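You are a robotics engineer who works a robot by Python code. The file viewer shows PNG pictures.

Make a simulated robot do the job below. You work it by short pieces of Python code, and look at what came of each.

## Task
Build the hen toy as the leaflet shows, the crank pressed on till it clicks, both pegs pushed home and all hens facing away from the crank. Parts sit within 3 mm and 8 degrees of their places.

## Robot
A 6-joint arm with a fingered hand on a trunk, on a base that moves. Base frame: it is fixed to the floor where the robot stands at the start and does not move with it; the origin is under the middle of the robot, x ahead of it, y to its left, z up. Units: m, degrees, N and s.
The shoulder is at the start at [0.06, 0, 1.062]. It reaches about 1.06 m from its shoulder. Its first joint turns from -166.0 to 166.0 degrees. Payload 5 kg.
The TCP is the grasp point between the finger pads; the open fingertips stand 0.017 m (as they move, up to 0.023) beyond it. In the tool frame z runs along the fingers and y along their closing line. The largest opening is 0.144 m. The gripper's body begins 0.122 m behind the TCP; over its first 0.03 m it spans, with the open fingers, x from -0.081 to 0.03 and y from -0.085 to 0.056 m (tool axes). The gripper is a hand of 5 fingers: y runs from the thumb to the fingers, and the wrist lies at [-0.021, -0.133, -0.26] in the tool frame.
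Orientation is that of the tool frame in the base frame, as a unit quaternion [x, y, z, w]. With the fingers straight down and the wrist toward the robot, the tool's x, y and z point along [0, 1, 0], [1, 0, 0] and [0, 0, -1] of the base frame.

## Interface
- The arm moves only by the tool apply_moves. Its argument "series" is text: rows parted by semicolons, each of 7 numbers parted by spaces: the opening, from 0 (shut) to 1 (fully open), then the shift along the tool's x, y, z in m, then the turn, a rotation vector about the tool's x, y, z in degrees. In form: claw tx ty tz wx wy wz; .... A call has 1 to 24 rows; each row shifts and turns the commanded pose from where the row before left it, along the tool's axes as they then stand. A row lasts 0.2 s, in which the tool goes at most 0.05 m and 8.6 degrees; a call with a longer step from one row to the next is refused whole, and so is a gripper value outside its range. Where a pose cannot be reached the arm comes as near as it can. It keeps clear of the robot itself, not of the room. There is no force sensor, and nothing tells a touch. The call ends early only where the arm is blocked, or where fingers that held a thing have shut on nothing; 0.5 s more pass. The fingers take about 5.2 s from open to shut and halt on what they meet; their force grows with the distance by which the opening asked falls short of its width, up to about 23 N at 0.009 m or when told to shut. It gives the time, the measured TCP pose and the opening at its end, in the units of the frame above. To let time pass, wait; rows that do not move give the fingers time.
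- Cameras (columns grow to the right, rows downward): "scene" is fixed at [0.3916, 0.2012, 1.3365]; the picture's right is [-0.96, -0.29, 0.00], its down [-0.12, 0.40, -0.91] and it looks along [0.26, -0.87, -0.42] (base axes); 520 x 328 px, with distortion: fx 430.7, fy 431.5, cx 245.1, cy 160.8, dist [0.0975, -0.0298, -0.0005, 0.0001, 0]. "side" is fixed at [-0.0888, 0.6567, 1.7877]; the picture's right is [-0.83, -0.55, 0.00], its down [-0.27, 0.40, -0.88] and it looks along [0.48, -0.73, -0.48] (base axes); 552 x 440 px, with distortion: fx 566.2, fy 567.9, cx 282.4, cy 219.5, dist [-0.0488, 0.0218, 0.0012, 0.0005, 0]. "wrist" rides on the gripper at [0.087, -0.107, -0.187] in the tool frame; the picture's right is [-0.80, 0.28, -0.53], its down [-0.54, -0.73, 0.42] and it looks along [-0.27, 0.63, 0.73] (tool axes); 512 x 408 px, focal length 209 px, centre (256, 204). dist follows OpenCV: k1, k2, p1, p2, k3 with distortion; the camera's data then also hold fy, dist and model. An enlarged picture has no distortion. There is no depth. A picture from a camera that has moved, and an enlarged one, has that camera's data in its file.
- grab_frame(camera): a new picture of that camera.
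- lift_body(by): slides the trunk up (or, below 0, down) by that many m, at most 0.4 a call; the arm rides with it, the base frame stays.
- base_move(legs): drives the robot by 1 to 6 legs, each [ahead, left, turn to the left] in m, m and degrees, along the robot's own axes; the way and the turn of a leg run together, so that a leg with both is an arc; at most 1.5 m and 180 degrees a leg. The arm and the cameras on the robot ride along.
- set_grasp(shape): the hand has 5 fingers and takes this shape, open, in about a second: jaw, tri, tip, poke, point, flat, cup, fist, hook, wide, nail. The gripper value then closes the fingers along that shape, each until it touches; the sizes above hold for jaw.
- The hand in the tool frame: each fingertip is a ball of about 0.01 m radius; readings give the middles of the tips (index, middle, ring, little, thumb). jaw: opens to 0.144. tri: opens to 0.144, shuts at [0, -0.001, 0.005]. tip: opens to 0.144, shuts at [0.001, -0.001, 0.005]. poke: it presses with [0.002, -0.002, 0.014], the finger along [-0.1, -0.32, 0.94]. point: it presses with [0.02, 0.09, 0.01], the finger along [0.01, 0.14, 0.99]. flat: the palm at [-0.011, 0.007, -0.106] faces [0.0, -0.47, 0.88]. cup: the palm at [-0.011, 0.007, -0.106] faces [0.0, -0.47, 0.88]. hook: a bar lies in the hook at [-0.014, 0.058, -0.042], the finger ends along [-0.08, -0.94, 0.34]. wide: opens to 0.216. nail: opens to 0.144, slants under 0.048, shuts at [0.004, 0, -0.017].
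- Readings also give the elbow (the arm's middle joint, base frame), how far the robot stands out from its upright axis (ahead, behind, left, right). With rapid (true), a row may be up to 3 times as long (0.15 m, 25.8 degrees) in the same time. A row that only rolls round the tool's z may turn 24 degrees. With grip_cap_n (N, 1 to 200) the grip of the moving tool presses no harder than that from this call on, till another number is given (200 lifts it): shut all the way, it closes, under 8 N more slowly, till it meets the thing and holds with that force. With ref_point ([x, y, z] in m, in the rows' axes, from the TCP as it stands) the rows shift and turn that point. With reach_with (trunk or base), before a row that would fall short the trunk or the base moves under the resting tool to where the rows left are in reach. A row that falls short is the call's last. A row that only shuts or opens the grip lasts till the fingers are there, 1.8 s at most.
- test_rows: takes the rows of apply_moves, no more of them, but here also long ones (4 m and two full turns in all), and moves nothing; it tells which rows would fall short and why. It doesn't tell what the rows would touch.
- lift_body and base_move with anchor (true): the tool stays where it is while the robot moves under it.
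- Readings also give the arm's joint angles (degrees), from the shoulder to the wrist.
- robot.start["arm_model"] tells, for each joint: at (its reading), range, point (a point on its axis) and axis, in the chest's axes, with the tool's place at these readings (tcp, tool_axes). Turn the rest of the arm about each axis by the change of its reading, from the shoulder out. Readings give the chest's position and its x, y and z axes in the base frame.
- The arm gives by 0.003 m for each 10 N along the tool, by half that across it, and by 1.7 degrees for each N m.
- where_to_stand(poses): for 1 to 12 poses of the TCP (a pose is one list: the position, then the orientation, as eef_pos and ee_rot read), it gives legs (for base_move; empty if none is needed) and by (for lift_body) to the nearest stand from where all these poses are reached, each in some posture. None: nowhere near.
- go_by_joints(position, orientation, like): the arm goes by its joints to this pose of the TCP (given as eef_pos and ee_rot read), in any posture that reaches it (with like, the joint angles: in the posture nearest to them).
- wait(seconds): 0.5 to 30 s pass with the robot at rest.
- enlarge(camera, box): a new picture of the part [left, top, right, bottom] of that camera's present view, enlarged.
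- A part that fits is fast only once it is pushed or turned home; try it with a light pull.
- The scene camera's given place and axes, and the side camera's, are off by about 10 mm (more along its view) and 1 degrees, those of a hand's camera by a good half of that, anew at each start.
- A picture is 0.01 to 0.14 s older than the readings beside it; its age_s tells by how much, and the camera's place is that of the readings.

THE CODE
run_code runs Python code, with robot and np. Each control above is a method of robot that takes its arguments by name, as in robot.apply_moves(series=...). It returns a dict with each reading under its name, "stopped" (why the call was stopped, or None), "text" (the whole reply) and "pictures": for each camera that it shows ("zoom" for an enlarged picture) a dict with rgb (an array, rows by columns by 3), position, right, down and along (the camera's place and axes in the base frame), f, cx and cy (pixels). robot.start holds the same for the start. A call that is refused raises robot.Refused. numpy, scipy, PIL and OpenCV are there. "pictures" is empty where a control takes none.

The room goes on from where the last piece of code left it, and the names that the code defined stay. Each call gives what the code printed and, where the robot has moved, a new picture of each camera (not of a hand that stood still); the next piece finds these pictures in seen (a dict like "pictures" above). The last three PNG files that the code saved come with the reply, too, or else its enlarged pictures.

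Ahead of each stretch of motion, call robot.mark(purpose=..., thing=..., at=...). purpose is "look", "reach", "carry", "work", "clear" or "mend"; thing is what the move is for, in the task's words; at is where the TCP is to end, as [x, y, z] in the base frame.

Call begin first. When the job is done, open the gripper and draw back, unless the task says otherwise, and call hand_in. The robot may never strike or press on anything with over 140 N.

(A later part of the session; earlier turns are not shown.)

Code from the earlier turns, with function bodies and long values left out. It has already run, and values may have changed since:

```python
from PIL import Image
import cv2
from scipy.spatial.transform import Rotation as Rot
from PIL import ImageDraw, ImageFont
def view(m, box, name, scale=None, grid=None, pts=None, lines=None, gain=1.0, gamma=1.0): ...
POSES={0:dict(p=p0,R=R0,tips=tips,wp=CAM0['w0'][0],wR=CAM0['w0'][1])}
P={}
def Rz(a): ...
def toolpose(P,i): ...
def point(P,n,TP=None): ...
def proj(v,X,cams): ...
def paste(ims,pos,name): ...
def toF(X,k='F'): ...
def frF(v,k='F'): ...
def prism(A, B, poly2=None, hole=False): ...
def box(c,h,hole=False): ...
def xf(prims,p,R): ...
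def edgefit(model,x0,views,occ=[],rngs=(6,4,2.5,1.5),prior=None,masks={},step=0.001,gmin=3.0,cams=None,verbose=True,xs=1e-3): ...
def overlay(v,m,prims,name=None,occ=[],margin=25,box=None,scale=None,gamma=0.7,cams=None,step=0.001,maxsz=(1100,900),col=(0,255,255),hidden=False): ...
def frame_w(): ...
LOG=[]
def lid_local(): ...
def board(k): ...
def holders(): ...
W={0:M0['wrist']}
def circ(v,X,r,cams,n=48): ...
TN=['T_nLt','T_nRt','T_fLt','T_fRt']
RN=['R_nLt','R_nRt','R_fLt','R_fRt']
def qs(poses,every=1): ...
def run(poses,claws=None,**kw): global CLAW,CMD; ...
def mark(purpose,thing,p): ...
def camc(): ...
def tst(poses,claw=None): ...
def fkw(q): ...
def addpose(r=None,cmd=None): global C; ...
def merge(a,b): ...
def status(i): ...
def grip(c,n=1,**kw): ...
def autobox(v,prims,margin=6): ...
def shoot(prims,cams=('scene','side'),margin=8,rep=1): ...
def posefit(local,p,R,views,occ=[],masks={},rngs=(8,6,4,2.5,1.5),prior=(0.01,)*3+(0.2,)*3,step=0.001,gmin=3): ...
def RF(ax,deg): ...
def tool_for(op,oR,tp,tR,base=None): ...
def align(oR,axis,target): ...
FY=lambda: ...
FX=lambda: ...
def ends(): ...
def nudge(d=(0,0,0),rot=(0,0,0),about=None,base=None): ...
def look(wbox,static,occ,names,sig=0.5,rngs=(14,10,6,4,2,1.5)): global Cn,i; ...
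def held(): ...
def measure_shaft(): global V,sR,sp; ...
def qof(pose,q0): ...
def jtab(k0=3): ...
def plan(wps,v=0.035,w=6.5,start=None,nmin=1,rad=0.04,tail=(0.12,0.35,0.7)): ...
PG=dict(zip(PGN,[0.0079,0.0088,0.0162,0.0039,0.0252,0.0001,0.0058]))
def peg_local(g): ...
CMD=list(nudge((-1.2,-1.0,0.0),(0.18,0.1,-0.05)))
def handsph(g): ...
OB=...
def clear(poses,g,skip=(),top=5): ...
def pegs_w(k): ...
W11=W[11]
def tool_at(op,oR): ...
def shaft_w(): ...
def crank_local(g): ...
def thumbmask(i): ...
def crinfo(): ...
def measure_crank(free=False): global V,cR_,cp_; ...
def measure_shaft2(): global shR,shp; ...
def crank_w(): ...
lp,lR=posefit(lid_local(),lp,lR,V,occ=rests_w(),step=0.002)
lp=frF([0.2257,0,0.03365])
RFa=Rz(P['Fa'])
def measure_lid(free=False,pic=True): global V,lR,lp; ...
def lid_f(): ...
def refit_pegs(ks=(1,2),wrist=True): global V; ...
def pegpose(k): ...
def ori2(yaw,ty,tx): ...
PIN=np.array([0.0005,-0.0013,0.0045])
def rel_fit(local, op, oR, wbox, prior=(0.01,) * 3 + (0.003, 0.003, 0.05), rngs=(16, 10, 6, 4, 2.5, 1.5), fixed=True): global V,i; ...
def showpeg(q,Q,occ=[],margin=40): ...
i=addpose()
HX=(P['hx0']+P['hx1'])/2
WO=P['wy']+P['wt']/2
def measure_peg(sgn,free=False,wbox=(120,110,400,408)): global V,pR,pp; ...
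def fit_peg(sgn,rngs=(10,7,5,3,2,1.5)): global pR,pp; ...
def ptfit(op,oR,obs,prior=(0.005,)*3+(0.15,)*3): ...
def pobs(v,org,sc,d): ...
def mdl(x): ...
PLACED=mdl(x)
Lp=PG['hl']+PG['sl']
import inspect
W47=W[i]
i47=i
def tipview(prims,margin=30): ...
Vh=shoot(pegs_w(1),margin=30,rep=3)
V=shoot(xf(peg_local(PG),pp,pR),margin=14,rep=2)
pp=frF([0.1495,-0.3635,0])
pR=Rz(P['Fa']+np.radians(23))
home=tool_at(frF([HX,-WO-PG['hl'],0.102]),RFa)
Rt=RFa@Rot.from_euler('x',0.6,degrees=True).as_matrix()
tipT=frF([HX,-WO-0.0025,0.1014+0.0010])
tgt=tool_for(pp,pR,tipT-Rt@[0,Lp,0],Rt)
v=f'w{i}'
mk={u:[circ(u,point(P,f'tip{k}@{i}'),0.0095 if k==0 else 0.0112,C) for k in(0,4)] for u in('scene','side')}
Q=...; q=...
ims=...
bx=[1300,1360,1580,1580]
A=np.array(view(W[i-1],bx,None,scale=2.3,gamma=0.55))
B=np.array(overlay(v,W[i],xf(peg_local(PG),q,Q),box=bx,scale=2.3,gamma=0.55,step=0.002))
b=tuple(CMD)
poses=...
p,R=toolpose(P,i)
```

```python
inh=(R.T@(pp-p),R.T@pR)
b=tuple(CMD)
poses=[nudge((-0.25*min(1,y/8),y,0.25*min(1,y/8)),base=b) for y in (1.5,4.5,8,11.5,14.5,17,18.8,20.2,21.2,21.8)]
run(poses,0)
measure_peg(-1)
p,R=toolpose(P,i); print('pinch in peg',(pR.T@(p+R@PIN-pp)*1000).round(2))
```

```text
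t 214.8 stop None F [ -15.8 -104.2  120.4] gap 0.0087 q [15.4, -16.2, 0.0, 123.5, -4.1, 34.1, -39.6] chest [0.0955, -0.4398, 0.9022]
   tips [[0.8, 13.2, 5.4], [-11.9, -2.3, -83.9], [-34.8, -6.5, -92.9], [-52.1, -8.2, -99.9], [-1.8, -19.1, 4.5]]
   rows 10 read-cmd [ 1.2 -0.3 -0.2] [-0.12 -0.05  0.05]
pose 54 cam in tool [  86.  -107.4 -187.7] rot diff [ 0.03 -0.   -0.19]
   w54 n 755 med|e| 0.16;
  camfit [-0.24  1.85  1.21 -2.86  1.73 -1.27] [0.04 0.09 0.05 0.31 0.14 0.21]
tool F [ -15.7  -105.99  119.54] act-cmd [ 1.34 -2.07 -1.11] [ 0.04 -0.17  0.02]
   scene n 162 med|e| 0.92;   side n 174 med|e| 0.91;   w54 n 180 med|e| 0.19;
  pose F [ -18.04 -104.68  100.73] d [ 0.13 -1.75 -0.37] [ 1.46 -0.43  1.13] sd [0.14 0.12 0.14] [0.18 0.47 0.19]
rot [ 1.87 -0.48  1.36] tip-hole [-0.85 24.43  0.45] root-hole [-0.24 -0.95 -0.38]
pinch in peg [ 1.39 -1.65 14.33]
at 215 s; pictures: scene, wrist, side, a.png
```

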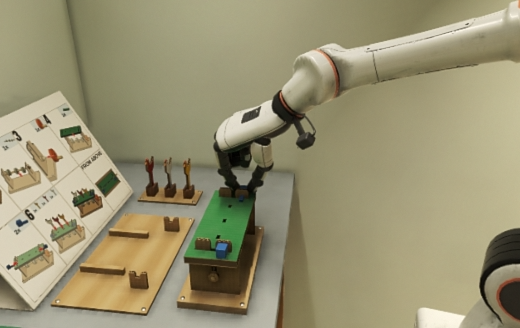

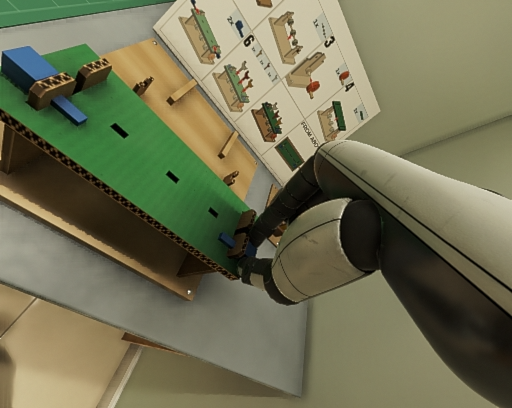

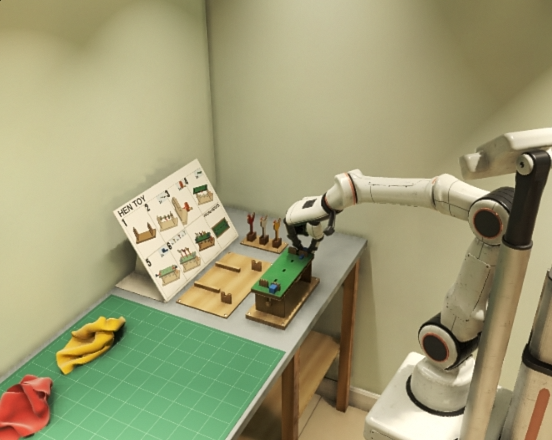

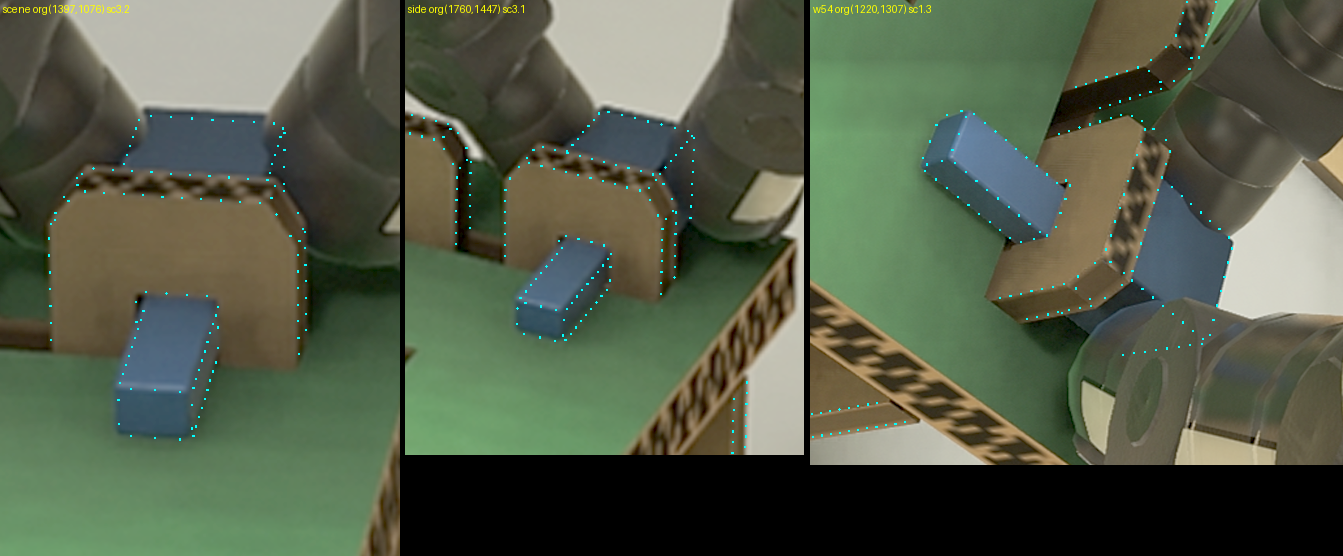

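```python
print(list(W.keys()),i47)
RR=Rz(P['Ra']); rk0=frF([0,0,0],'R')
def rect(v,m,X,y0=-30,y1=30,z0=25,z1=115,s=7,gamma=0.6,org=None,Rm=None):
    org=rk0 if org is None else org; Rm=RR if Rm is None else Rm
    ys=np.arange(y0,y1,1/s); zs=np.arange(z1,z0,-1/s); Y,Z=np.meshgrid(ys,zs)
    pts=org+np.c_[np.full(Y.size,X),Y.ravel()/1000,Z.ravel()/1000]@Rm.T; uv=proj(v,pts,C).astype(np.float32)
    im=cv2.remap(m['img'],uv[:,0].reshape(Y.shape),uv[:,1].reshape(Y.shape),cv2.INTER_CUBIC); im=(255*(im/255.)**gamma).astype(np.uint8)
    im=Image.fromarray(im); d=ImageDraw.Draw(im)
    for y in range(int(np.ceil(y0/10))*10,y1,10):
        d.text(((y-y0)*s+2,2),str(y),fill=(255,255,0))
        for z in range(int(np.ceil(z0/10))*10,z1,10):
            a,b=(y-y0)*s,(z1-z)*s; d.line([(a-2,b),(a+2,b)],fill=(0,255,255)); d.line([(a,b-2),(a,b+2)],fill=(0,255,255)); d.text((2,b-5),str(z),fill=(255,255,0))
    return im
paste([rect('w11',W11,-0.0507),rect(f'w{i47}',W47,-0.0507),rect(f'w{i47}',W47,-0.0027)],[(0,0),(425,0),(850,0)],'a.png')
VH=shoot(holders()+xf([box([0,0,0.1],np.array([0.055,0.03,0.012]))],rk0,RR),margin=6,rep=3)
ims=[overlay(u,VH[u],holders(),maxsz=(680,800),step=0.003,box=np.array(autobox(u,holders()+xf([box([0,0,0.1],np.array([0.055,0.03,0.012]))],rk0,RR),2))*6,gamma=0.6) for u in VH]
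paste(ims,[(0,0),(685,0)],'b.png')
```

```text
[0, 1, 2, 51, 52, 53, 54] 48
at 215 s; pictures: a.png, b.png
```

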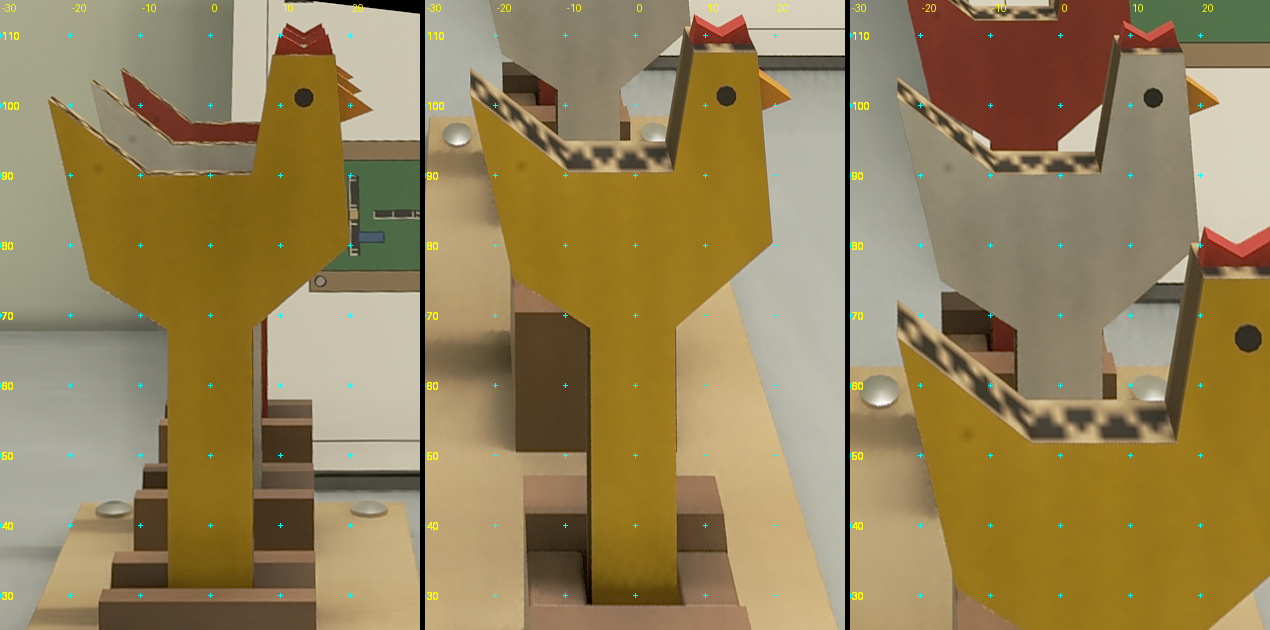

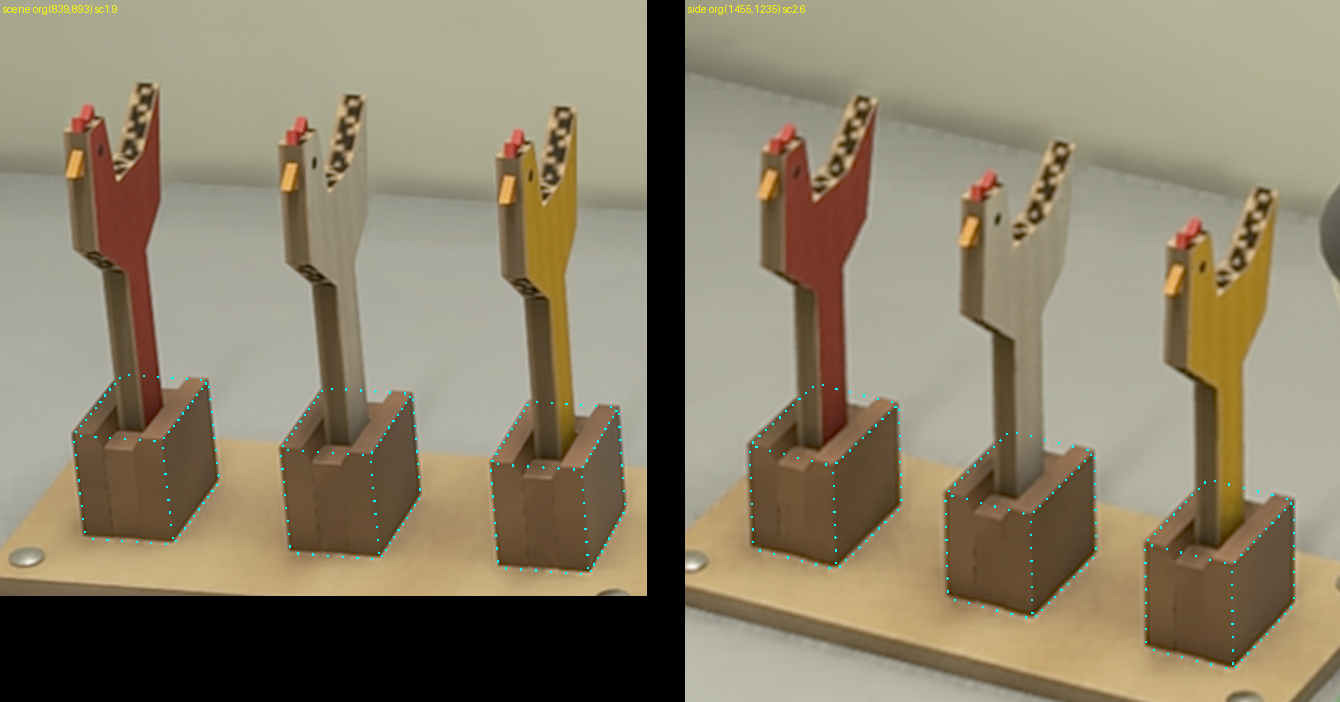

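```python
HS=np.array([2.7,6.0,63.1, 20.0,74.7, 17.9,102.1, 9.0, 6.0,85, -9, -23.1,95.7, -17.1,70])/1000
def hen_local(s=None,foot=0.0):
    s=HS if s is None else s
    t,w,zn,yb,zb,yh,zh,yh2,yn,zk,yk,yt,zt,yr,zr=s
    poly=np.array([(-w,foot),(w,foot),(w,zn),(yb,zb),(yh,zh),(yh2,zh),(yn,zk),(yk,zk),(yt,zt),(yr,zr),(-w,zn)])
    n=len(poly)
    return [prism(np.c_[[t]*n,poly],np.c_[[-t]*n,poly],poly)]
def hen_extra():
    cb=np.array([(9.3,102),(17.3,102),(16,106.3),(13.3,104),(10.2,106.3)])/1000; bk=np.array([(18.3,99),(18.8,92.8),(23.3,94.3)])/1000
    return [prism(np.c_[[0.0013]*len(c),c],np.c_[[-0.0013]*len(c),c],c) for c in(cb,bk)]
HX0={'ochre':-0.048,'white':0.0,'red':0.048}
def henpose(n,x): return rk0+RR@np.array([HX0[n]+x[0],x[1],0.005]),RR@Rot.from_rotvec(x[2:5]).as_matrix()
def mdl(x):
    return sum([xf(hen_local(x[:15]),*henpose(n,x[15+5*k:20+5*k])) for k,n in enumerate(HX0)],[])
VV=dict(VH); VV['w11']=W11; VV[f'w{i47}']=W47
x0=np.r_[HS,np.zeros(15)]
occ=holders()+sum([xf(hen_extra(),*henpose(n,np.zeros(5))) for n in HX0],[])
x,sd=edgefit(mdl,x0,VV,occ=occ,rngs=(8,5,3,2),prior=[0.002]*15+[0.001,0.001,0.03,0.03,0.03]*3,step=0.0015)
print((x[:15]*1000).round(2)); print((x[15:].reshape(3,5)*[1000,1000,57.3,57.3,57.3]).round(2)); print(P['Rh'])
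paste([overlay(u,VV[u],mdl(x),occ=occ,maxsz=(660,700),step=0.002,gamma=0.6) for u in('scene','side')],[(0,0),(665,0)],'a.png')
paste([overlay(u,VV[u],mdl(x),occ=occ,maxsz=(660,700),step=0.002,gamma=0.6) for u in('w11',f'w{i47}')],[(0,0),(665,0)],'b.png')
```

```text
   scene n 673 med|e| 0.37;   side n 682 med|e| 0.29;   w11 n 362 med|e| 0.51;   w48 n 498 med|e| 0.46;
[  2.77   6.08  62.93  19.95  74.75  17.75 102.25   8.67   5.77  85.29  -9.41 -23.25  96.19 -17.22  70.  ]
[[ 0.04 -0.03  0.13  0.16 -0.4 ]
 [ 0.14  0.03  0.02  0.04 -0.37]
 [ 0.28  0.28  0.04 -0.17  0.01]]
0.004918988655773583
at 215 s; pictures: a.png, b.png
```

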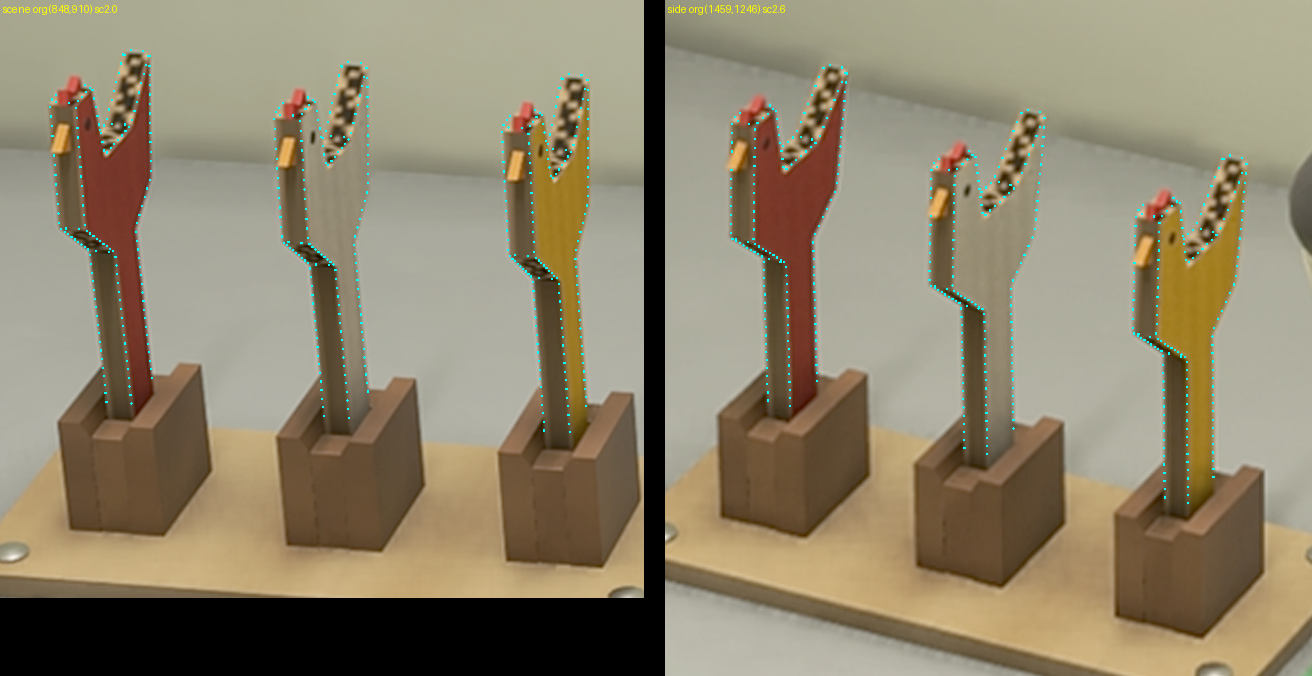

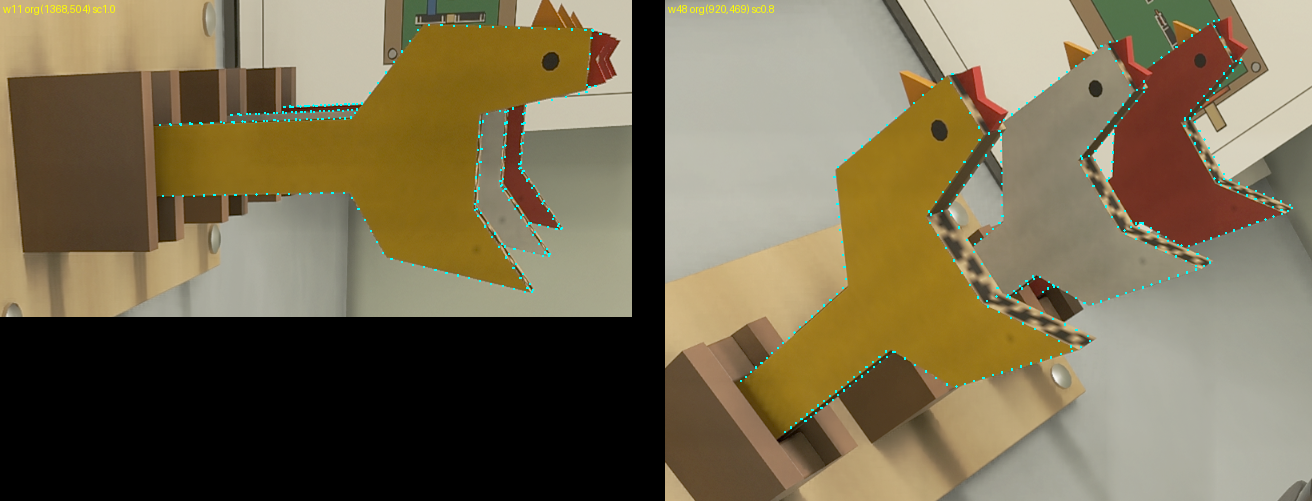

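```python
HS=x[:15].copy(); HS[0]=0.0027; HS[1]=0.0060
HP={n:henpose(n,x[15+5*k:20+5*k]) for k,n in enumerate(HX0)}
p,R=toolpose(P,i)
hb=xf([box([0,0,-0.03],np.array([0.02,0.08,0.05]))],p,R)
Vf=shoot(hb,cams=('scene',),margin=4)
Rm=R@np.diag([-1,1,-1.])
im1=rect('scene',Vf['scene'],0,-80,80,-20,70,s=7,org=p,Rm=Rm,gamma=0.5)
p9,R9=toolpose(P,49)
im2=rect('scene',Vh['scene'],0,-80,80,-20,70,s=7,org=p9,Rm=R9@np.diag([-1,1,-1.]),gamma=0.5)
im3=rect('side',Vh['side'],0,-80,80,-20,70,s=7,org=p9,Rm=R9@np.diag([-1,1,-1.]),gamma=0.5)
im1.save('a.png'); im2.save('b.png'); im3.save('c.png')
```

```text
at 215 s; pictures: a.png, b.png, c.png
```

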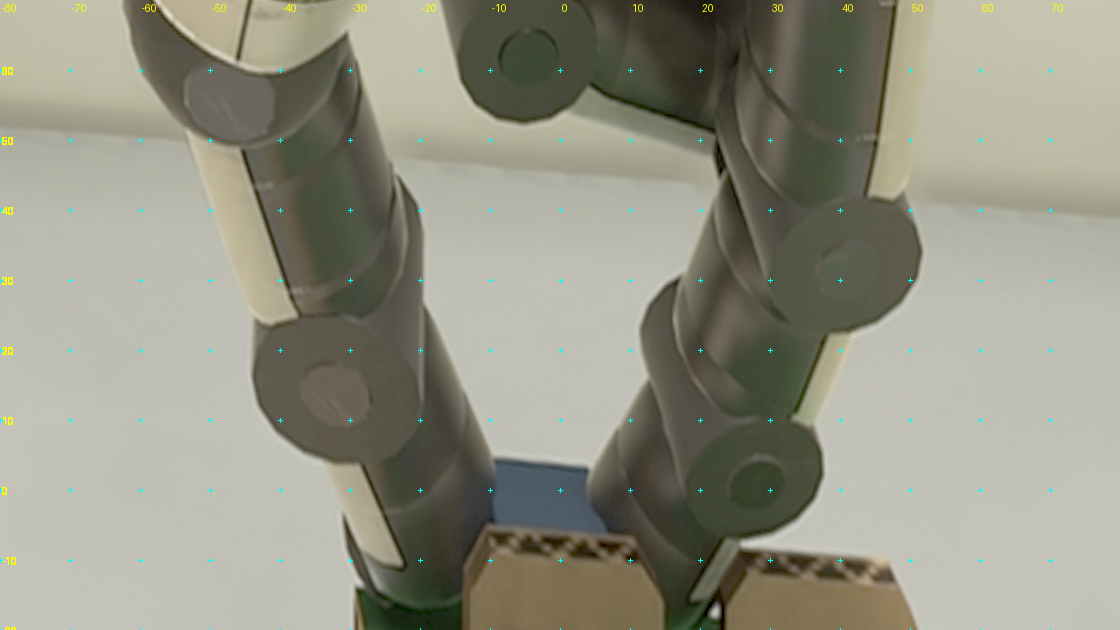

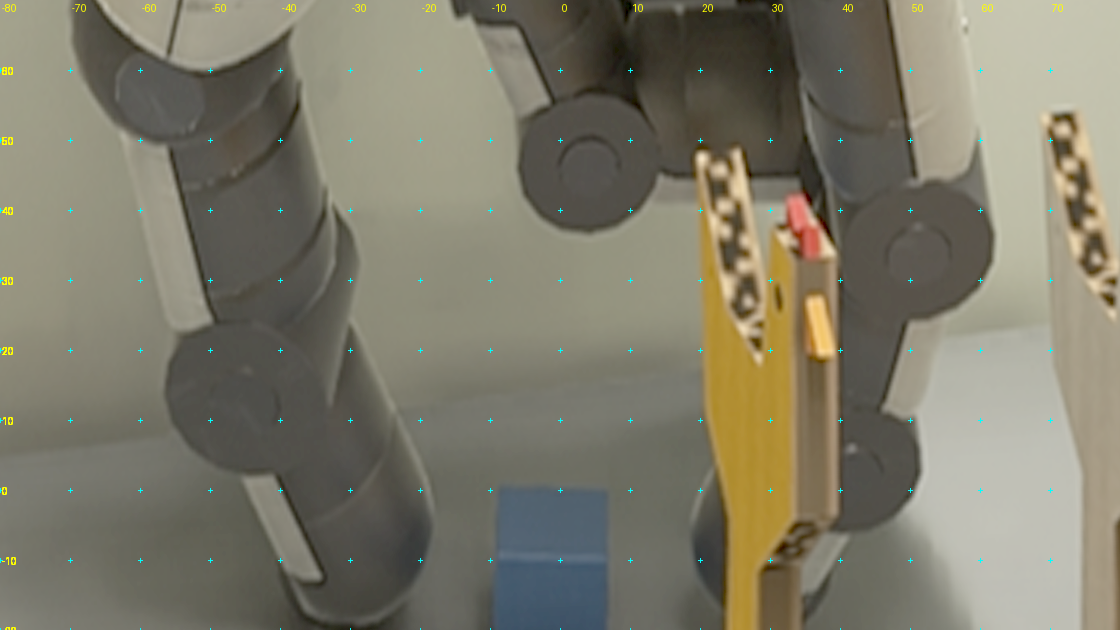

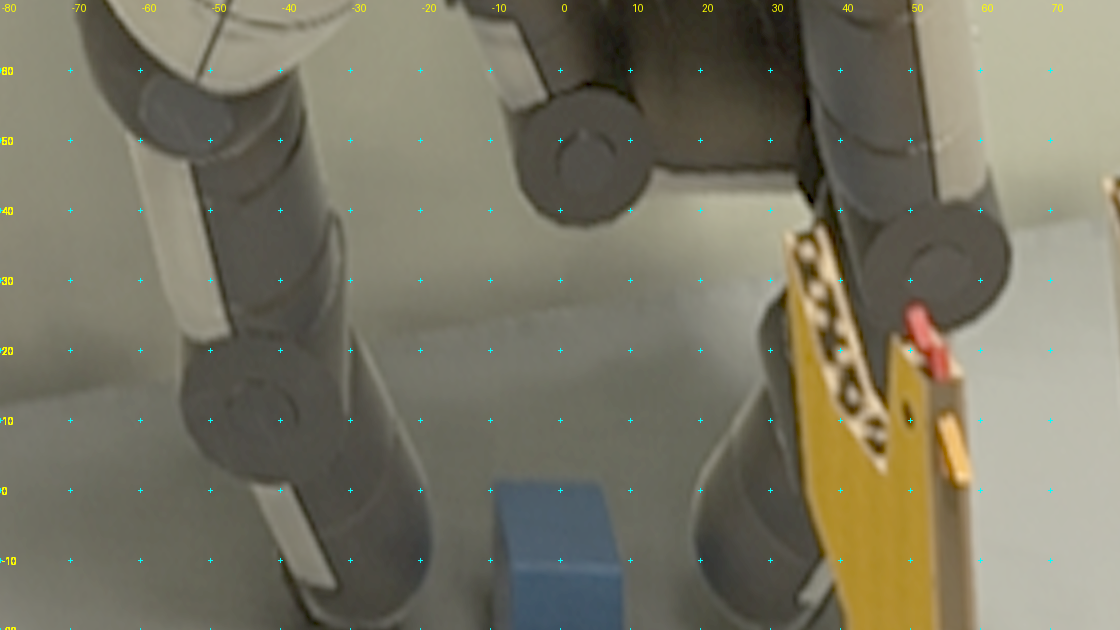

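```python
for r in LOG:
    if r.get('shape')=='tip' and r['finger_gap']<0.03: t=np.array(r['fingertips'])*1000; print(r['time'],r['finger_gap'],t[0],t[4],(t[0]-t[4]).round(1),((t[0]+t[4])/2).round(1))
def fsph(g):
    g=g*1000; a=9.8+g/2; b=-10.8-g/2
    ch={'index':[(1,a,5.8,10),(1,a+10.7,-11,11),(4,28+0.71*a,-42,12),(11,43,-114,15)],'thumb':[(0,b,4,11.5),(0,b-13.2,-23,13),(2,-29+0.85*b,-68,18)],
        'middle':[(-14,46,-46,12),(-14,2,-48,11)],'ring':[(-37,42,-50,12),(-37,2,-52,11)],'little':[(-57,30,-60,12),(-55,3,-62,11)]}
    S=[];N=[]
    for k,c in ch.items():
        c=np.array(c,float)
        for a,b in zip(c[:-1],c[1:]):
            for t in np.linspace(0,1,8): S.append(a+t*(b-a));N.append(k)
    return np.array(S)/1000,N
from matplotlib.path import Path as MP
```

```text
70.7 0.0242 [ 1.3 22.1  6.4] [  0.2 -23.2   4.5] [ 1.1 45.3  1.9] [ 0.8 -0.5  5.4]
72.9 0.0242 [ 1.3 22.1  6.4] [  0.2 -23.2   4.5] [ 1.1 45.3  1.9] [ 0.8 -0.5  5.4]
74.6 0.0053 [ 2.1 11.   5.5] [ -0.4 -14.4   3.3] [ 2.5 25.4  2.2] [ 0.8 -1.7  4.4]
79.0 0.0043 [ 2.1 11.   5.5] [  0.8 -15.2   3.7] [ 1.3 26.2  1.8] [ 1.5 -2.1  4.6]
81.2 0.0043 [ 2.1 11.   5.5] [  0.8 -15.2   3.7] [ 1.3 26.2  1.8] [ 1.5 -2.1  4.6]
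81.9 0.0043 [ 2.1 11.   5.5] [  0.8 -15.2   3.7] [ 1.3 26.2  1.8] [ 1.5 -2.1  4.6]
83.4 0.0043 [ 2.1 11.   5.5] [  0.8 -15.2   3.7] [ 1.3 26.2  1.8] [ 1.5 -2.1  4.6]
84.9 0.0059 [ 2.1 11.   5.5] [ -0.2 -14.3   4.3] [ 2.3 25.3  1.2] [ 1.  -1.7  4.9]
86.6 0.0048 [ 2.1 11.   5.5] [ -0.1 -14.5   4.2] [ 2.2 25.5  1.3] [ 1.  -1.8  4.8]
88.9 0.0045 [ 2.1 11.   5.5] [  0.2 -15.3   3.6] [ 1.9 26.3  1.9] [ 1.2 -2.1  4.6]
90.3 0.0041 [ 2.1 11.   5.5] [ -0.3 -13.6   3.3] [ 2.4 24.6  2.2] [ 0.9 -1.3  4.4]
91.7 0.0051 [ 2.1 11.   5.5] [ -0.7 -15.1   3.9] [ 2.8 26.1  1.6] [ 0.7 -2.1  4.7]
93.3 0.0049 [ 2.1 11.   5.5] [ -0.7 -15.1   3.9] [ 2.8 26.1  1.6] [ 0.7 -2.1  4.7]
95.2 0.0046 [ 2.1 11.   5.5] [ -1.2 -12.    3.9] [ 3.3 23.   1.6] [ 0.5 -0.5  4.7]
96.5 0.0045 [ 2.1 11.   5.5] [ -2.1 -13.1   3.9] [ 4.2 24.1  1.6] [ 0.  -1.1  4.7]
98.5 0.005 [ 2.1 11.   5.5] [  0.4 -14.8   4.1] [ 1.7 25.8  1.4] [ 1.2 -1.9  4.8]
100.2 0.0257 [ 0.3 24.   6.1] [  0.  -24.2   3.7] [ 0.3 48.2  2.4] [ 0.2 -0.1  4.9]
177.3 0.0255 [ 1.4 22.2  4.1] [ -0.4 -13.2   1.8] [ 1.8 35.4  2.3] [0.5 4.5 3. ]
178.2 0.0244 [ 1.4 22.2  4.1] [  0.  -12.3   1.5] [ 1.4 34.5  2.6] [0.7 4.9 2.8]
183.7 0.0184 [ 1.  22.4  5.8] [ -0.8 -12.3   2.6] [ 1.8 34.7  3.2] [0.1 5.  4.2]
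185.1 0.0184 [ 1.  22.4  5.8] [ -0.8 -12.3   2.6] [ 1.8 34.7  3.2] [0.1 5.  4.2]
187.1 0.0184 [ 1.  22.4  5.8] [ -0.8 -12.3   2.6] [ 1.8 34.7  3.2] [0.1 5.  4.2]
189.0 0.0184 [ 1.  22.4  5.8] [ -0.8 -12.3   2.6] [ 1.8 34.7  3.2] [0.1 5.  4.2]
190.9 0.0177 [ 1.  22.4  5.8] [ 0.  -9.9  2.5] [ 1.  32.3  3.3] [0.5 6.2 4.2]
191.8 0.0177 [ 2.  21.5  5.1] [ 1.2 -9.5  2.3] [ 0.8 31.   2.8] [1.6 6.  3.7]
193.6 0.0147 [ 1.2 22.4  6.7] [ -0.5 -10.8   3.6] [ 1.7 33.2  3.1] [0.4 5.8 5.2]
194.9 0.0182 [ 1.6 21.   4.7] [ 0.2 -9.7  2.5] [ 1.4 30.7  2.2] [0.9 5.6 3.6]
205.3 0.0103 [ 2.3 11.9  5.3] [ -1.7 -19.    4.1] [ 4.  30.9  1.2] [ 0.3 -3.6  4.7]
208.9 0.0076 [ 2.2 13.7  7. ] [ -0.1 -18.7   3.7] [ 2.3 32.4  3.3] [ 1.  -2.5  5.4]
210.8 0.0097 [ 1.6 13.   6.8] [ -1.  -18.6   4. ] [ 2.6 31.6  2.8] [ 0.3 -2.8  5.4]
212.3 0.0097 [ 1.6 13.   6.8] [ -1.  -18.6   4. ] [ 2.6 31.6  2.8] [ 0.3 -2.8  5.4]
214.8 0.0087 [ 0.8 13.2  5.4] [ -1.8 -19.1   4.5] [ 2.6 32.3  0.9] [-0.5 -2.9  5. ]
Traceback (most recent call last):
  File "code115", line 13, in <module>
    from matplotlib.path import Path as MP
ModuleNotFoundError: No module named 'matplotlib'
at 215 s; pictures: none, as the robot has not moved
```

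```python
def dprism(Xl,q):
    poly=(q['poly']*1000).astype(np.float32); t=abs(q['A'][0,0])
    d2=np.array([max(0,-cv2.pointPolygonTest(poly,(float(a*1000),float(b*1000)),True)) for _,a,b in Xl])/1000
    return np.hypot(d2,np.maximum(np.abs(Xl[:,0])-t,0))
def hclear(poses,g,names=None):
    if np.isscalar(g): g=[g]*len(poses)
    out={}
    for k,((p,R),gg) in enumerate(zip(poses,g)):
        S,N=fsph(gg); X=p+S[:,:3]@R.T; N=np.array(N)
        for n in names or HP:
            Xl=(X-HP[n][0])@HP[n][1]
            if np.linalg.norm(Xl-[0,0,0.08],axis=1).min()>0.1: continue
            d=np.min([dprism(Xl,q) for q in hen_local()+hen_extra()],0)-S[:,3]
            for f in set(N):
                m=d[N==f].min()
                if m<out.get((n,f),(1,))[0]: out[(n,f)]=(m,k)
    return '; '.join(f'{n}/{f} {d*1000:.1f}@{k}' for (n,f),(d,k) in sorted(out.items(),key=lambda t:t[1][0])[:6])
HPIN=np.array([0,-0.003,0.078])
def hgrasp(n,tx=-10,dx=0):
    Rg=ori2(-4,4.5,tx); return HP[n][0]+HP[n][1]@(HPIN+[dx,0,0])-Rg@PIN,Rg
for tx in(0,-6,-10,-14):
    for n,names in(('ochre',['ochre','white']),('red',['red'])):
        g_=hgrasp(n,tx,-0.004); print(tx,n,hclear([g_],0.02,names),'|',qs([g_]),'|',robot.where_to_stand(poses=[list(g_[0])+list(Rot.from_matrix(g_[1]).as_quat()),list(g_[0]+[0,0,0.06])+list(Rot.from_matrix(g_[1]).as_quat())])['text'][:80])
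print(clear([hgrasp('red')],0.02,skip=('red','white','ochre')))
```

```text
0 ochre ochre/index 4.4@0; ochre/thumb 9.3@0; white/index 9.3@0; ochre/middle 24.0@0; white/middle 24.7@0; ochre/ring 31.2@0 | [[ 28.  24.  82.  19.  49. -64.   0.]] | legs: []
by: 0.1
0 red red/index 4.4@0; red/thumb 9.3@0; red/middle 23.9@0; red/ring 31.2@0; red/little 49.0@0 | [[ 23.  39.  59.  11.  55. -54.   0.]] | legs: [[0.075, -0.075, 0.0]]
by: 0.1
-6 ochre ochre/index 4.4@0; white/index 7.4@0; ochre/thumb 9.3@0; ochre/middle 22.9@0; white/middle 26.0@0; ochre/ring 32.6@0 | [[ 26.  22.  85.  15.  43. -59.   0.]] | legs: []
by: 0.1
-6 red red/index 4.4@0; red/thumb 9.3@0; red/middle 23.0@0; red/ring 32.5@0; red/little 49.8@0 | [[ 21.  36.  63.   6.  49. -50.   0.]] | legs: [[0.075, 0.0, 0.0]]
by: 0.1
-10 ochre ochre/index 4.4@0; white/index 6.2@0; ochre/thumb 9.3@0; ochre/middle 21.0@0; white/middle 24.0@0; ochre/ring 33.7@0 | [[ 24.  20.  87.  11.  39. -56.   0.]] | legs: []
by: 0.1
-10 red red/index 4.4@0; red/thumb 9.3@0; red/middle 21.0@0; red/ring 33.6@0; red/little 50.6@0 | [[ 20.  35.  66.   2.  45. -46.   0.]] | legs: [[0.075, 0.0, 0.0]]
by: 0.1
-14 ochre ochre/index 4.4@0; white/index 5.1@0; ochre/thumb 9.3@0; ochre/middle 19.2@0; white/middle 22.1@0; ochre/ring 34.9@0 | [[ 23.  19.  89.   6.  35. -51.   0.]] | legs: []
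by: 0.1
-14 red red/index 4.4@0; red/thumb 9.3@0; red/middle 19.2@0; red/ring 34.9@0; red/little 51.5@0 | [[ 18.  33.  68.  -3.  41. -42.   0.]] | legs: [[0.075, -0.075, 0.0]]
by: 0.0
h_red 40 (thumb,row0); h_white 42 (thumb,row0); leaflet 53 (index,row0); rack 64 (thumb,row0); table 70 (thumb,row0)
at 215 s; pictures: scene, wrist, side
```

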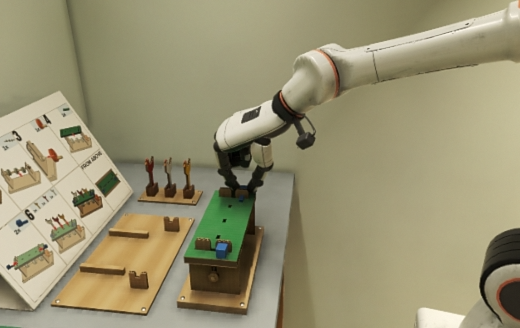

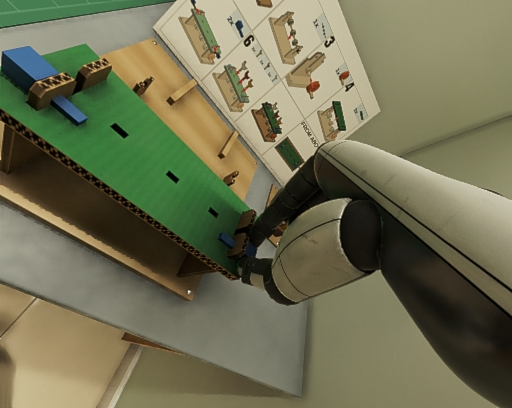

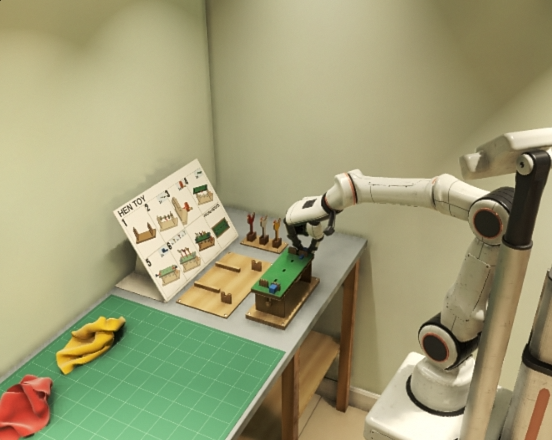

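```python
HY={'ochre':-0.0541,'red':0.0,'white':0.0541}
def hole(n): return lp+lR@np.array([0,HY[n],0])
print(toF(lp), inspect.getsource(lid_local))
TX=-8
seq=[]
for n in('ochre','white','red'):
    g_=hgrasp(n,TX); ih=(g_[1].T@(HP[n][0]-g_[0]),g_[1].T@HP[n][1]); Rr=RFa@ih[1].T
    hi=(frF([-0.0005,HY[n],0.135])-Rr@ih[0],Rr); lo=(frF([-0.0005,HY[n],0.064])-Rr@ih[0],Rr)
    s=[(g_[0]+[0,0,0.06],g_[1]),g_,(g_[0]+[0,0,0.06],g_[1]),hi,lo,hi]; seq+=s; print(n); print(qs(s))
print(tst(seq))
```

```text
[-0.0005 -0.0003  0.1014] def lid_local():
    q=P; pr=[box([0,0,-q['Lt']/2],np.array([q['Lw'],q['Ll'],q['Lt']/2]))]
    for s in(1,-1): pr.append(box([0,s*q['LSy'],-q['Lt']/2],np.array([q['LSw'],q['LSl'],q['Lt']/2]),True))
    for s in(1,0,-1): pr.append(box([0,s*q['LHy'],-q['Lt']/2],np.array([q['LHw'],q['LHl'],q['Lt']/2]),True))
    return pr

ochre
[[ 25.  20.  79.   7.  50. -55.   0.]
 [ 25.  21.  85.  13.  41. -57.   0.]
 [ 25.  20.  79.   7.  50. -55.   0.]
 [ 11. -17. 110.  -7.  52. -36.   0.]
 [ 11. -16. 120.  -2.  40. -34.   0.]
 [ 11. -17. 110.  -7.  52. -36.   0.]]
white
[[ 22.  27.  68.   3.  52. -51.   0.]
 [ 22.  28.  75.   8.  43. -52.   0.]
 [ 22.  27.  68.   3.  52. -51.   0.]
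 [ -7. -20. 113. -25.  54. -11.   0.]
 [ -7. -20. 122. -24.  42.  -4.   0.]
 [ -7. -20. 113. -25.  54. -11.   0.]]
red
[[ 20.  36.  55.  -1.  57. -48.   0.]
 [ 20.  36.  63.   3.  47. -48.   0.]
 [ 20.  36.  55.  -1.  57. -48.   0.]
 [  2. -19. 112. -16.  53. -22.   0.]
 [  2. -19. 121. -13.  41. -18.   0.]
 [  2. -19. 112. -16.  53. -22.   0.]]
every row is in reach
at 215 s; pictures: scene, wrist, side
```

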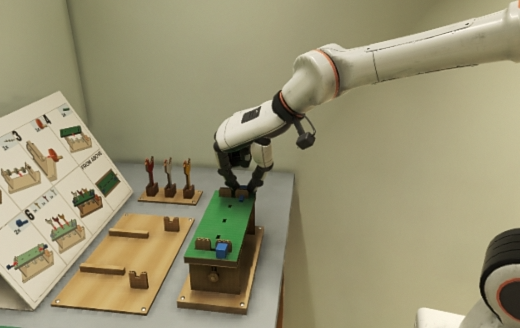

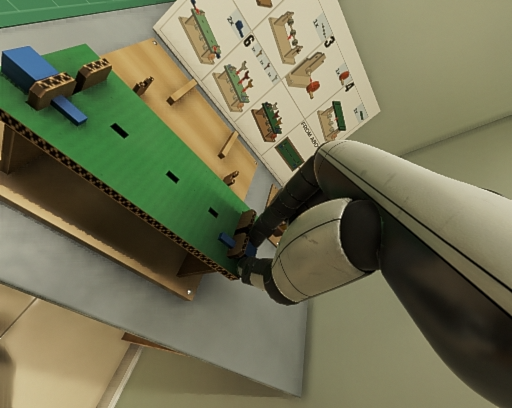

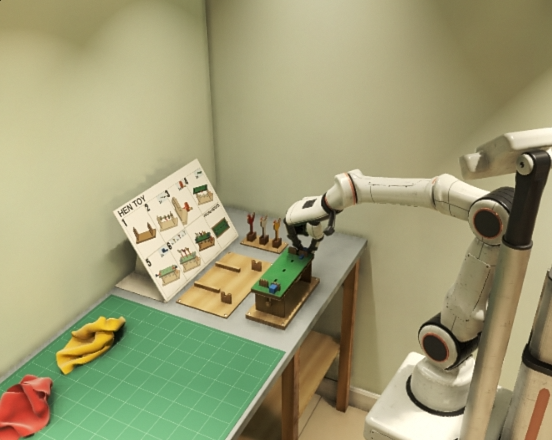

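```python
mark('clear','peg',CMD[0])
grip(0.19,1)
measure_peg(-1,free=True)
p,R=toolpose(P,i); tp=POSES[i]['tips']; print('tips in peg',((p+tp[[0,4]]@R.T-pp)@pR*1000).round(1))
```

```text
t 216.3 stop None F [ -16.  -103.7  120.7] gap 0.0355 q [15.4, -16.3, 0.0, 123.6, -4.0, 34.2, -39.6] chest [0.0954, -0.4395, 0.9022]
   tips [[0.4, 29.7, 6.1], [-12.7, -5.8, -68.5], [-35.0, -10.7, -78.9], [-52.0, -11.9, -88.0], [-0.7, -24.3, 3.9]]
   rows 1 read-cmd [1.1 0.2 0.1] [-0.12 -0.05  0.05]
pose 55 cam in tool [  87.2 -106.6 -186.8] rot diff [ 0.15  0.09 -0.1 ]
   w55 n 760 med|e| 0.17;
  camfit [ 0.    1.47  0.76 -3.09  2.46 -0.89] [0.04 0.09 0.05 0.31 0.14 0.21]
tool F [ -15.55 -104.61  119.7 ] act-cmd [ 1.49 -0.69 -0.96] [ 0.11 -0.18  0.05]
   scene n 170 med|e| 0.75;   side n 191 med|e| 1.2;   w55 n 198 med|e| 0.26;
  pose F [ -18.22 -104.7   100.34] d [-0.18 -0.02 -0.39] [ 0.29 -0.32 -1.15] sd [0.12 0.11 0.12] [0.17 0.4  0.16]
rot [ 2.15 -0.82  0.22] tip-hole [-0.35 24.42  0.23] root-hole [-0.24 -0.97 -0.72]
tips in peg [[ 32.9  -1.1  14.9]
 [-21.2  -0.8  14.6]]
at 216 s; pictures: scene, wrist, side, a.png
```

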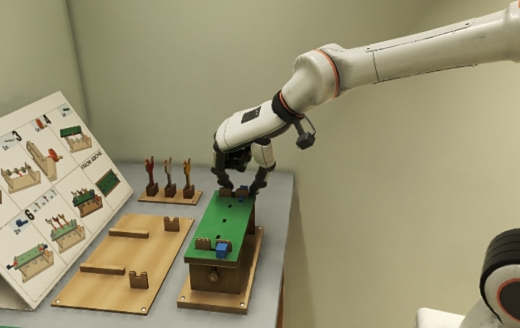

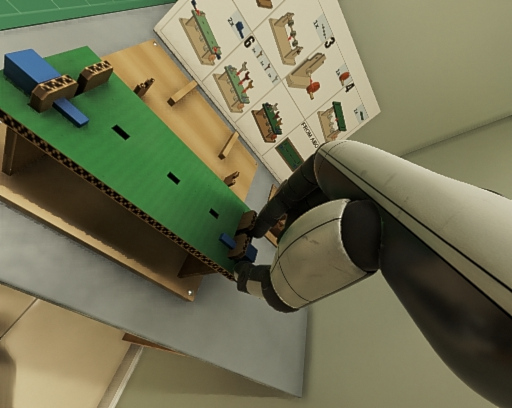

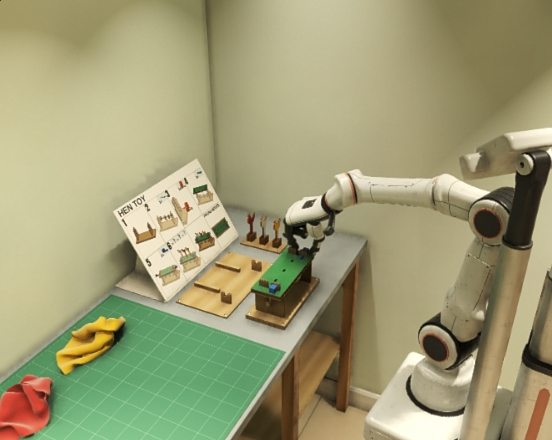

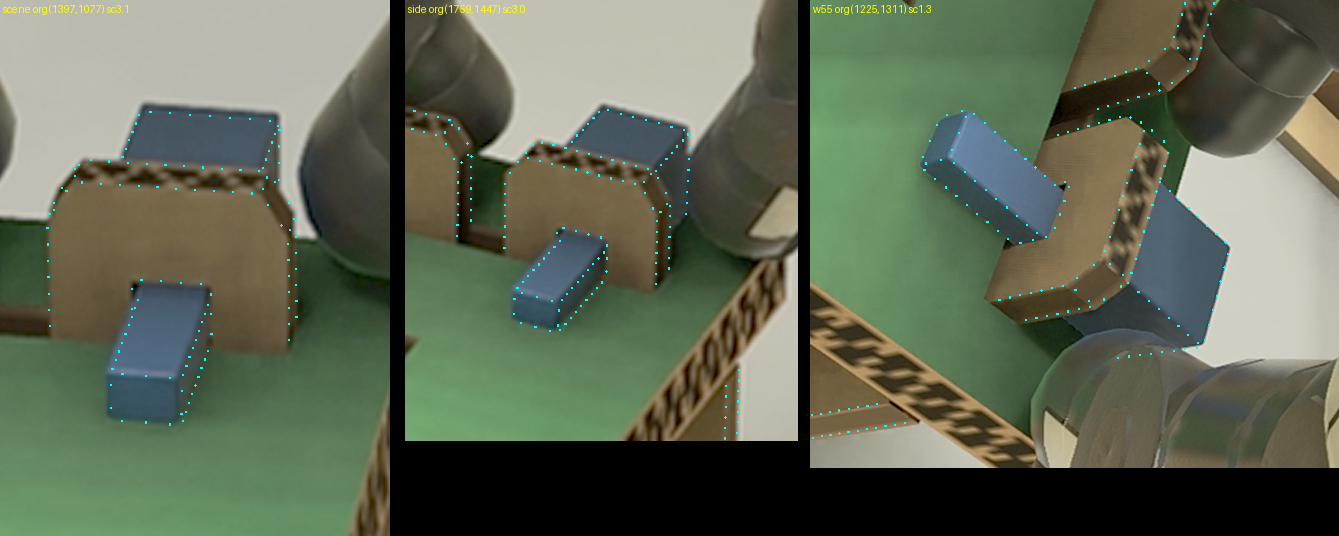

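```python
PEG1=(frF([HX-0.0002,-0.1045,0.1014]),RFa); PLACED=PLACED+xf(peg_local(PG),*PEG1)
OB['peg1']=(np.array([-0.0262,-0.1136,0.1]),np.array([-0.0102,-0.095,0.1182]))
n='ochre'; g_=hgrasp(n,TX,-0.0015); hov=(g_[0]+[0,0,0.040],g_[1])
a=nudge((-3,-4,45)); 
poses=plan([(a[0],a[1],0.025),(hov[0]+[0,0,0.035],hov[1],0.04),hov],v=0.032)
cl=[0.19]*3+list(np.linspace(0.19,0.125,5)[1:])+[0.125]*(len(poses)-7)
for k,(p_,R_) in enumerate(poses): print(k,(toF(p_)*1000).round(1))
print(tst(poses)); print(clear(poses,[c*0.144 for c in cl],skip=('ochre','white','red'))); print(hclear(poses,0.03))
```

```text
0 [ -17.7 -104.8  131. ]
1 [ -18.3 -107.3  151.7]
2 [  -0.5 -125.   165.3]
3 [  23.1 -145.5  164.9]
4 [  46.6 -166.1  164.4]
5 [  70.2 -186.7  164. ]
6 [  93.8 -207.3  163.6]
7 [ 117.4 -227.8  163.2]
8 [ 140.8 -248.2  161.1]
9 [ 147.1 -253.7  142.3]
10 [ 147.1 -253.7  131.4]
11 [ 147.1 -253.7  127.6]
every row is in reach
tab2 4 (index,row0); peg1 6 (thumb,row0); lid 12 (thumb,row0); W2 28 (thumb,row0); crank 42 (thumb,row0)
ochre/thumb 17.8@11; white/index 19.3@11; ochre/index 20.0@11; red/index 57.6@11; ochre/middle 57.8@11; white/middle 59.5@11
at 216 s; pictures: scene, wrist, side
```

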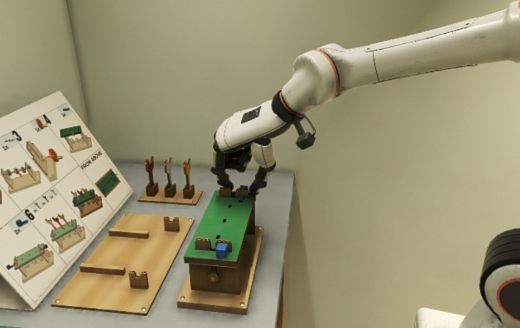

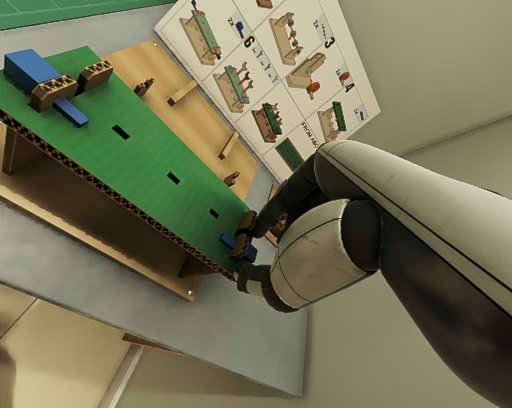

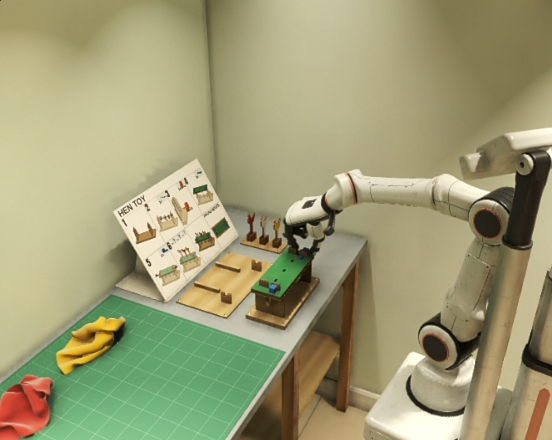

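```python
mark('reach','ochre hen',g_[0])
run(poses,cl)
def hens_w(names=None,extra=False): return sum([xf(hen_local()+(hen_extra() if extra else []),*HP[k]) for k in (HP if names is None else names)],[])
def rackview(n,onrack):
    global p,R,tp,Vh
    look([0,0,330,408],board('R')+board('T')+holders()+hens_w(onrack),sum([xf(hen_extra(),*HP[k]) for k in onrack],[])+frame_w()+lid_f(),RN+TN)
    p,R=toolpose(P,i); tp=POSES[i]['tips']
    print('pinch in hen',((p+R@PIN-HP[n][0])@HP[n][1]*1000).round(2),'tips in hen',((p+tp[[0,4]]@R.T-HP[n][0])@HP[n][1]*1000).round(1).tolist())
    bb=xf([box([0,0,0.1],np.array([0.055,0.02,0.045]))],*HP[n])
    Vh=shoot(bb,margin=2); Vh[f'w{i}']=W[i]; ims=[]
    for u in Vh:
        L=[circ(u,p+R@tp[k],0.0105,C) for k in (0,4)]
        c=proj(u,np.array([p+R@PIN]),C)[0]; s={'scene':1.3,'side':1.0}.get(u,2)
        ims.append(view(Vh[u],[c[0]-130*s,c[1]-110*s,c[0]+130*s,c[1]+170*s],None,scale=1.7/s,lines=L,gamma=0.6))
    paste(ims,[(0,0),(447,0),(894,0)],'a.png')
rackview('ochre',['ochre','white','red'])
```

```text
t 220.1 stop None F [ 147.4 -255.2  126.1] gap 0.0181 q [25.7, 19.9, 0.0, 81.7, 9.0, 46.3, -55.7] chest [0.0972, -0.4408, 0.9022]
   tips [[8.1, 18.0, 5.2], [-19.8, -5.6, -67.0], [-35.0, -10.7, -78.9], [-52.4, -12.0, -88.2], [0.0, -21.0, 4.8]]
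   rows 12 read-cmd [ 0.4 -1.4 -1.5] [-0.12  0.1   0.1 ]
pose 56 cam in tool [  88.8 -107.4 -189.7] rot diff [ 0.    0.09 -0.03]
   w56 n 1372 med|e| 0.43;
  camfit [-1.78  1.23 -0.52 -3.11 -3.95 -0.5 ] [0.15 0.15 0.14 0.39 0.59 0.25]
tool F [ 148.22 -254.87  126.98] act-cmd [ 1.17 -1.14 -0.63] [0.1  0.34 0.11]
pinch in hen [ -0.46  -4.03 117.38] tips in hen [[19.3, 2.2, 117.1], [-20.1, -3.4, 115.7]]
at 220 s; pictures: scene, wrist, side, a.png
```

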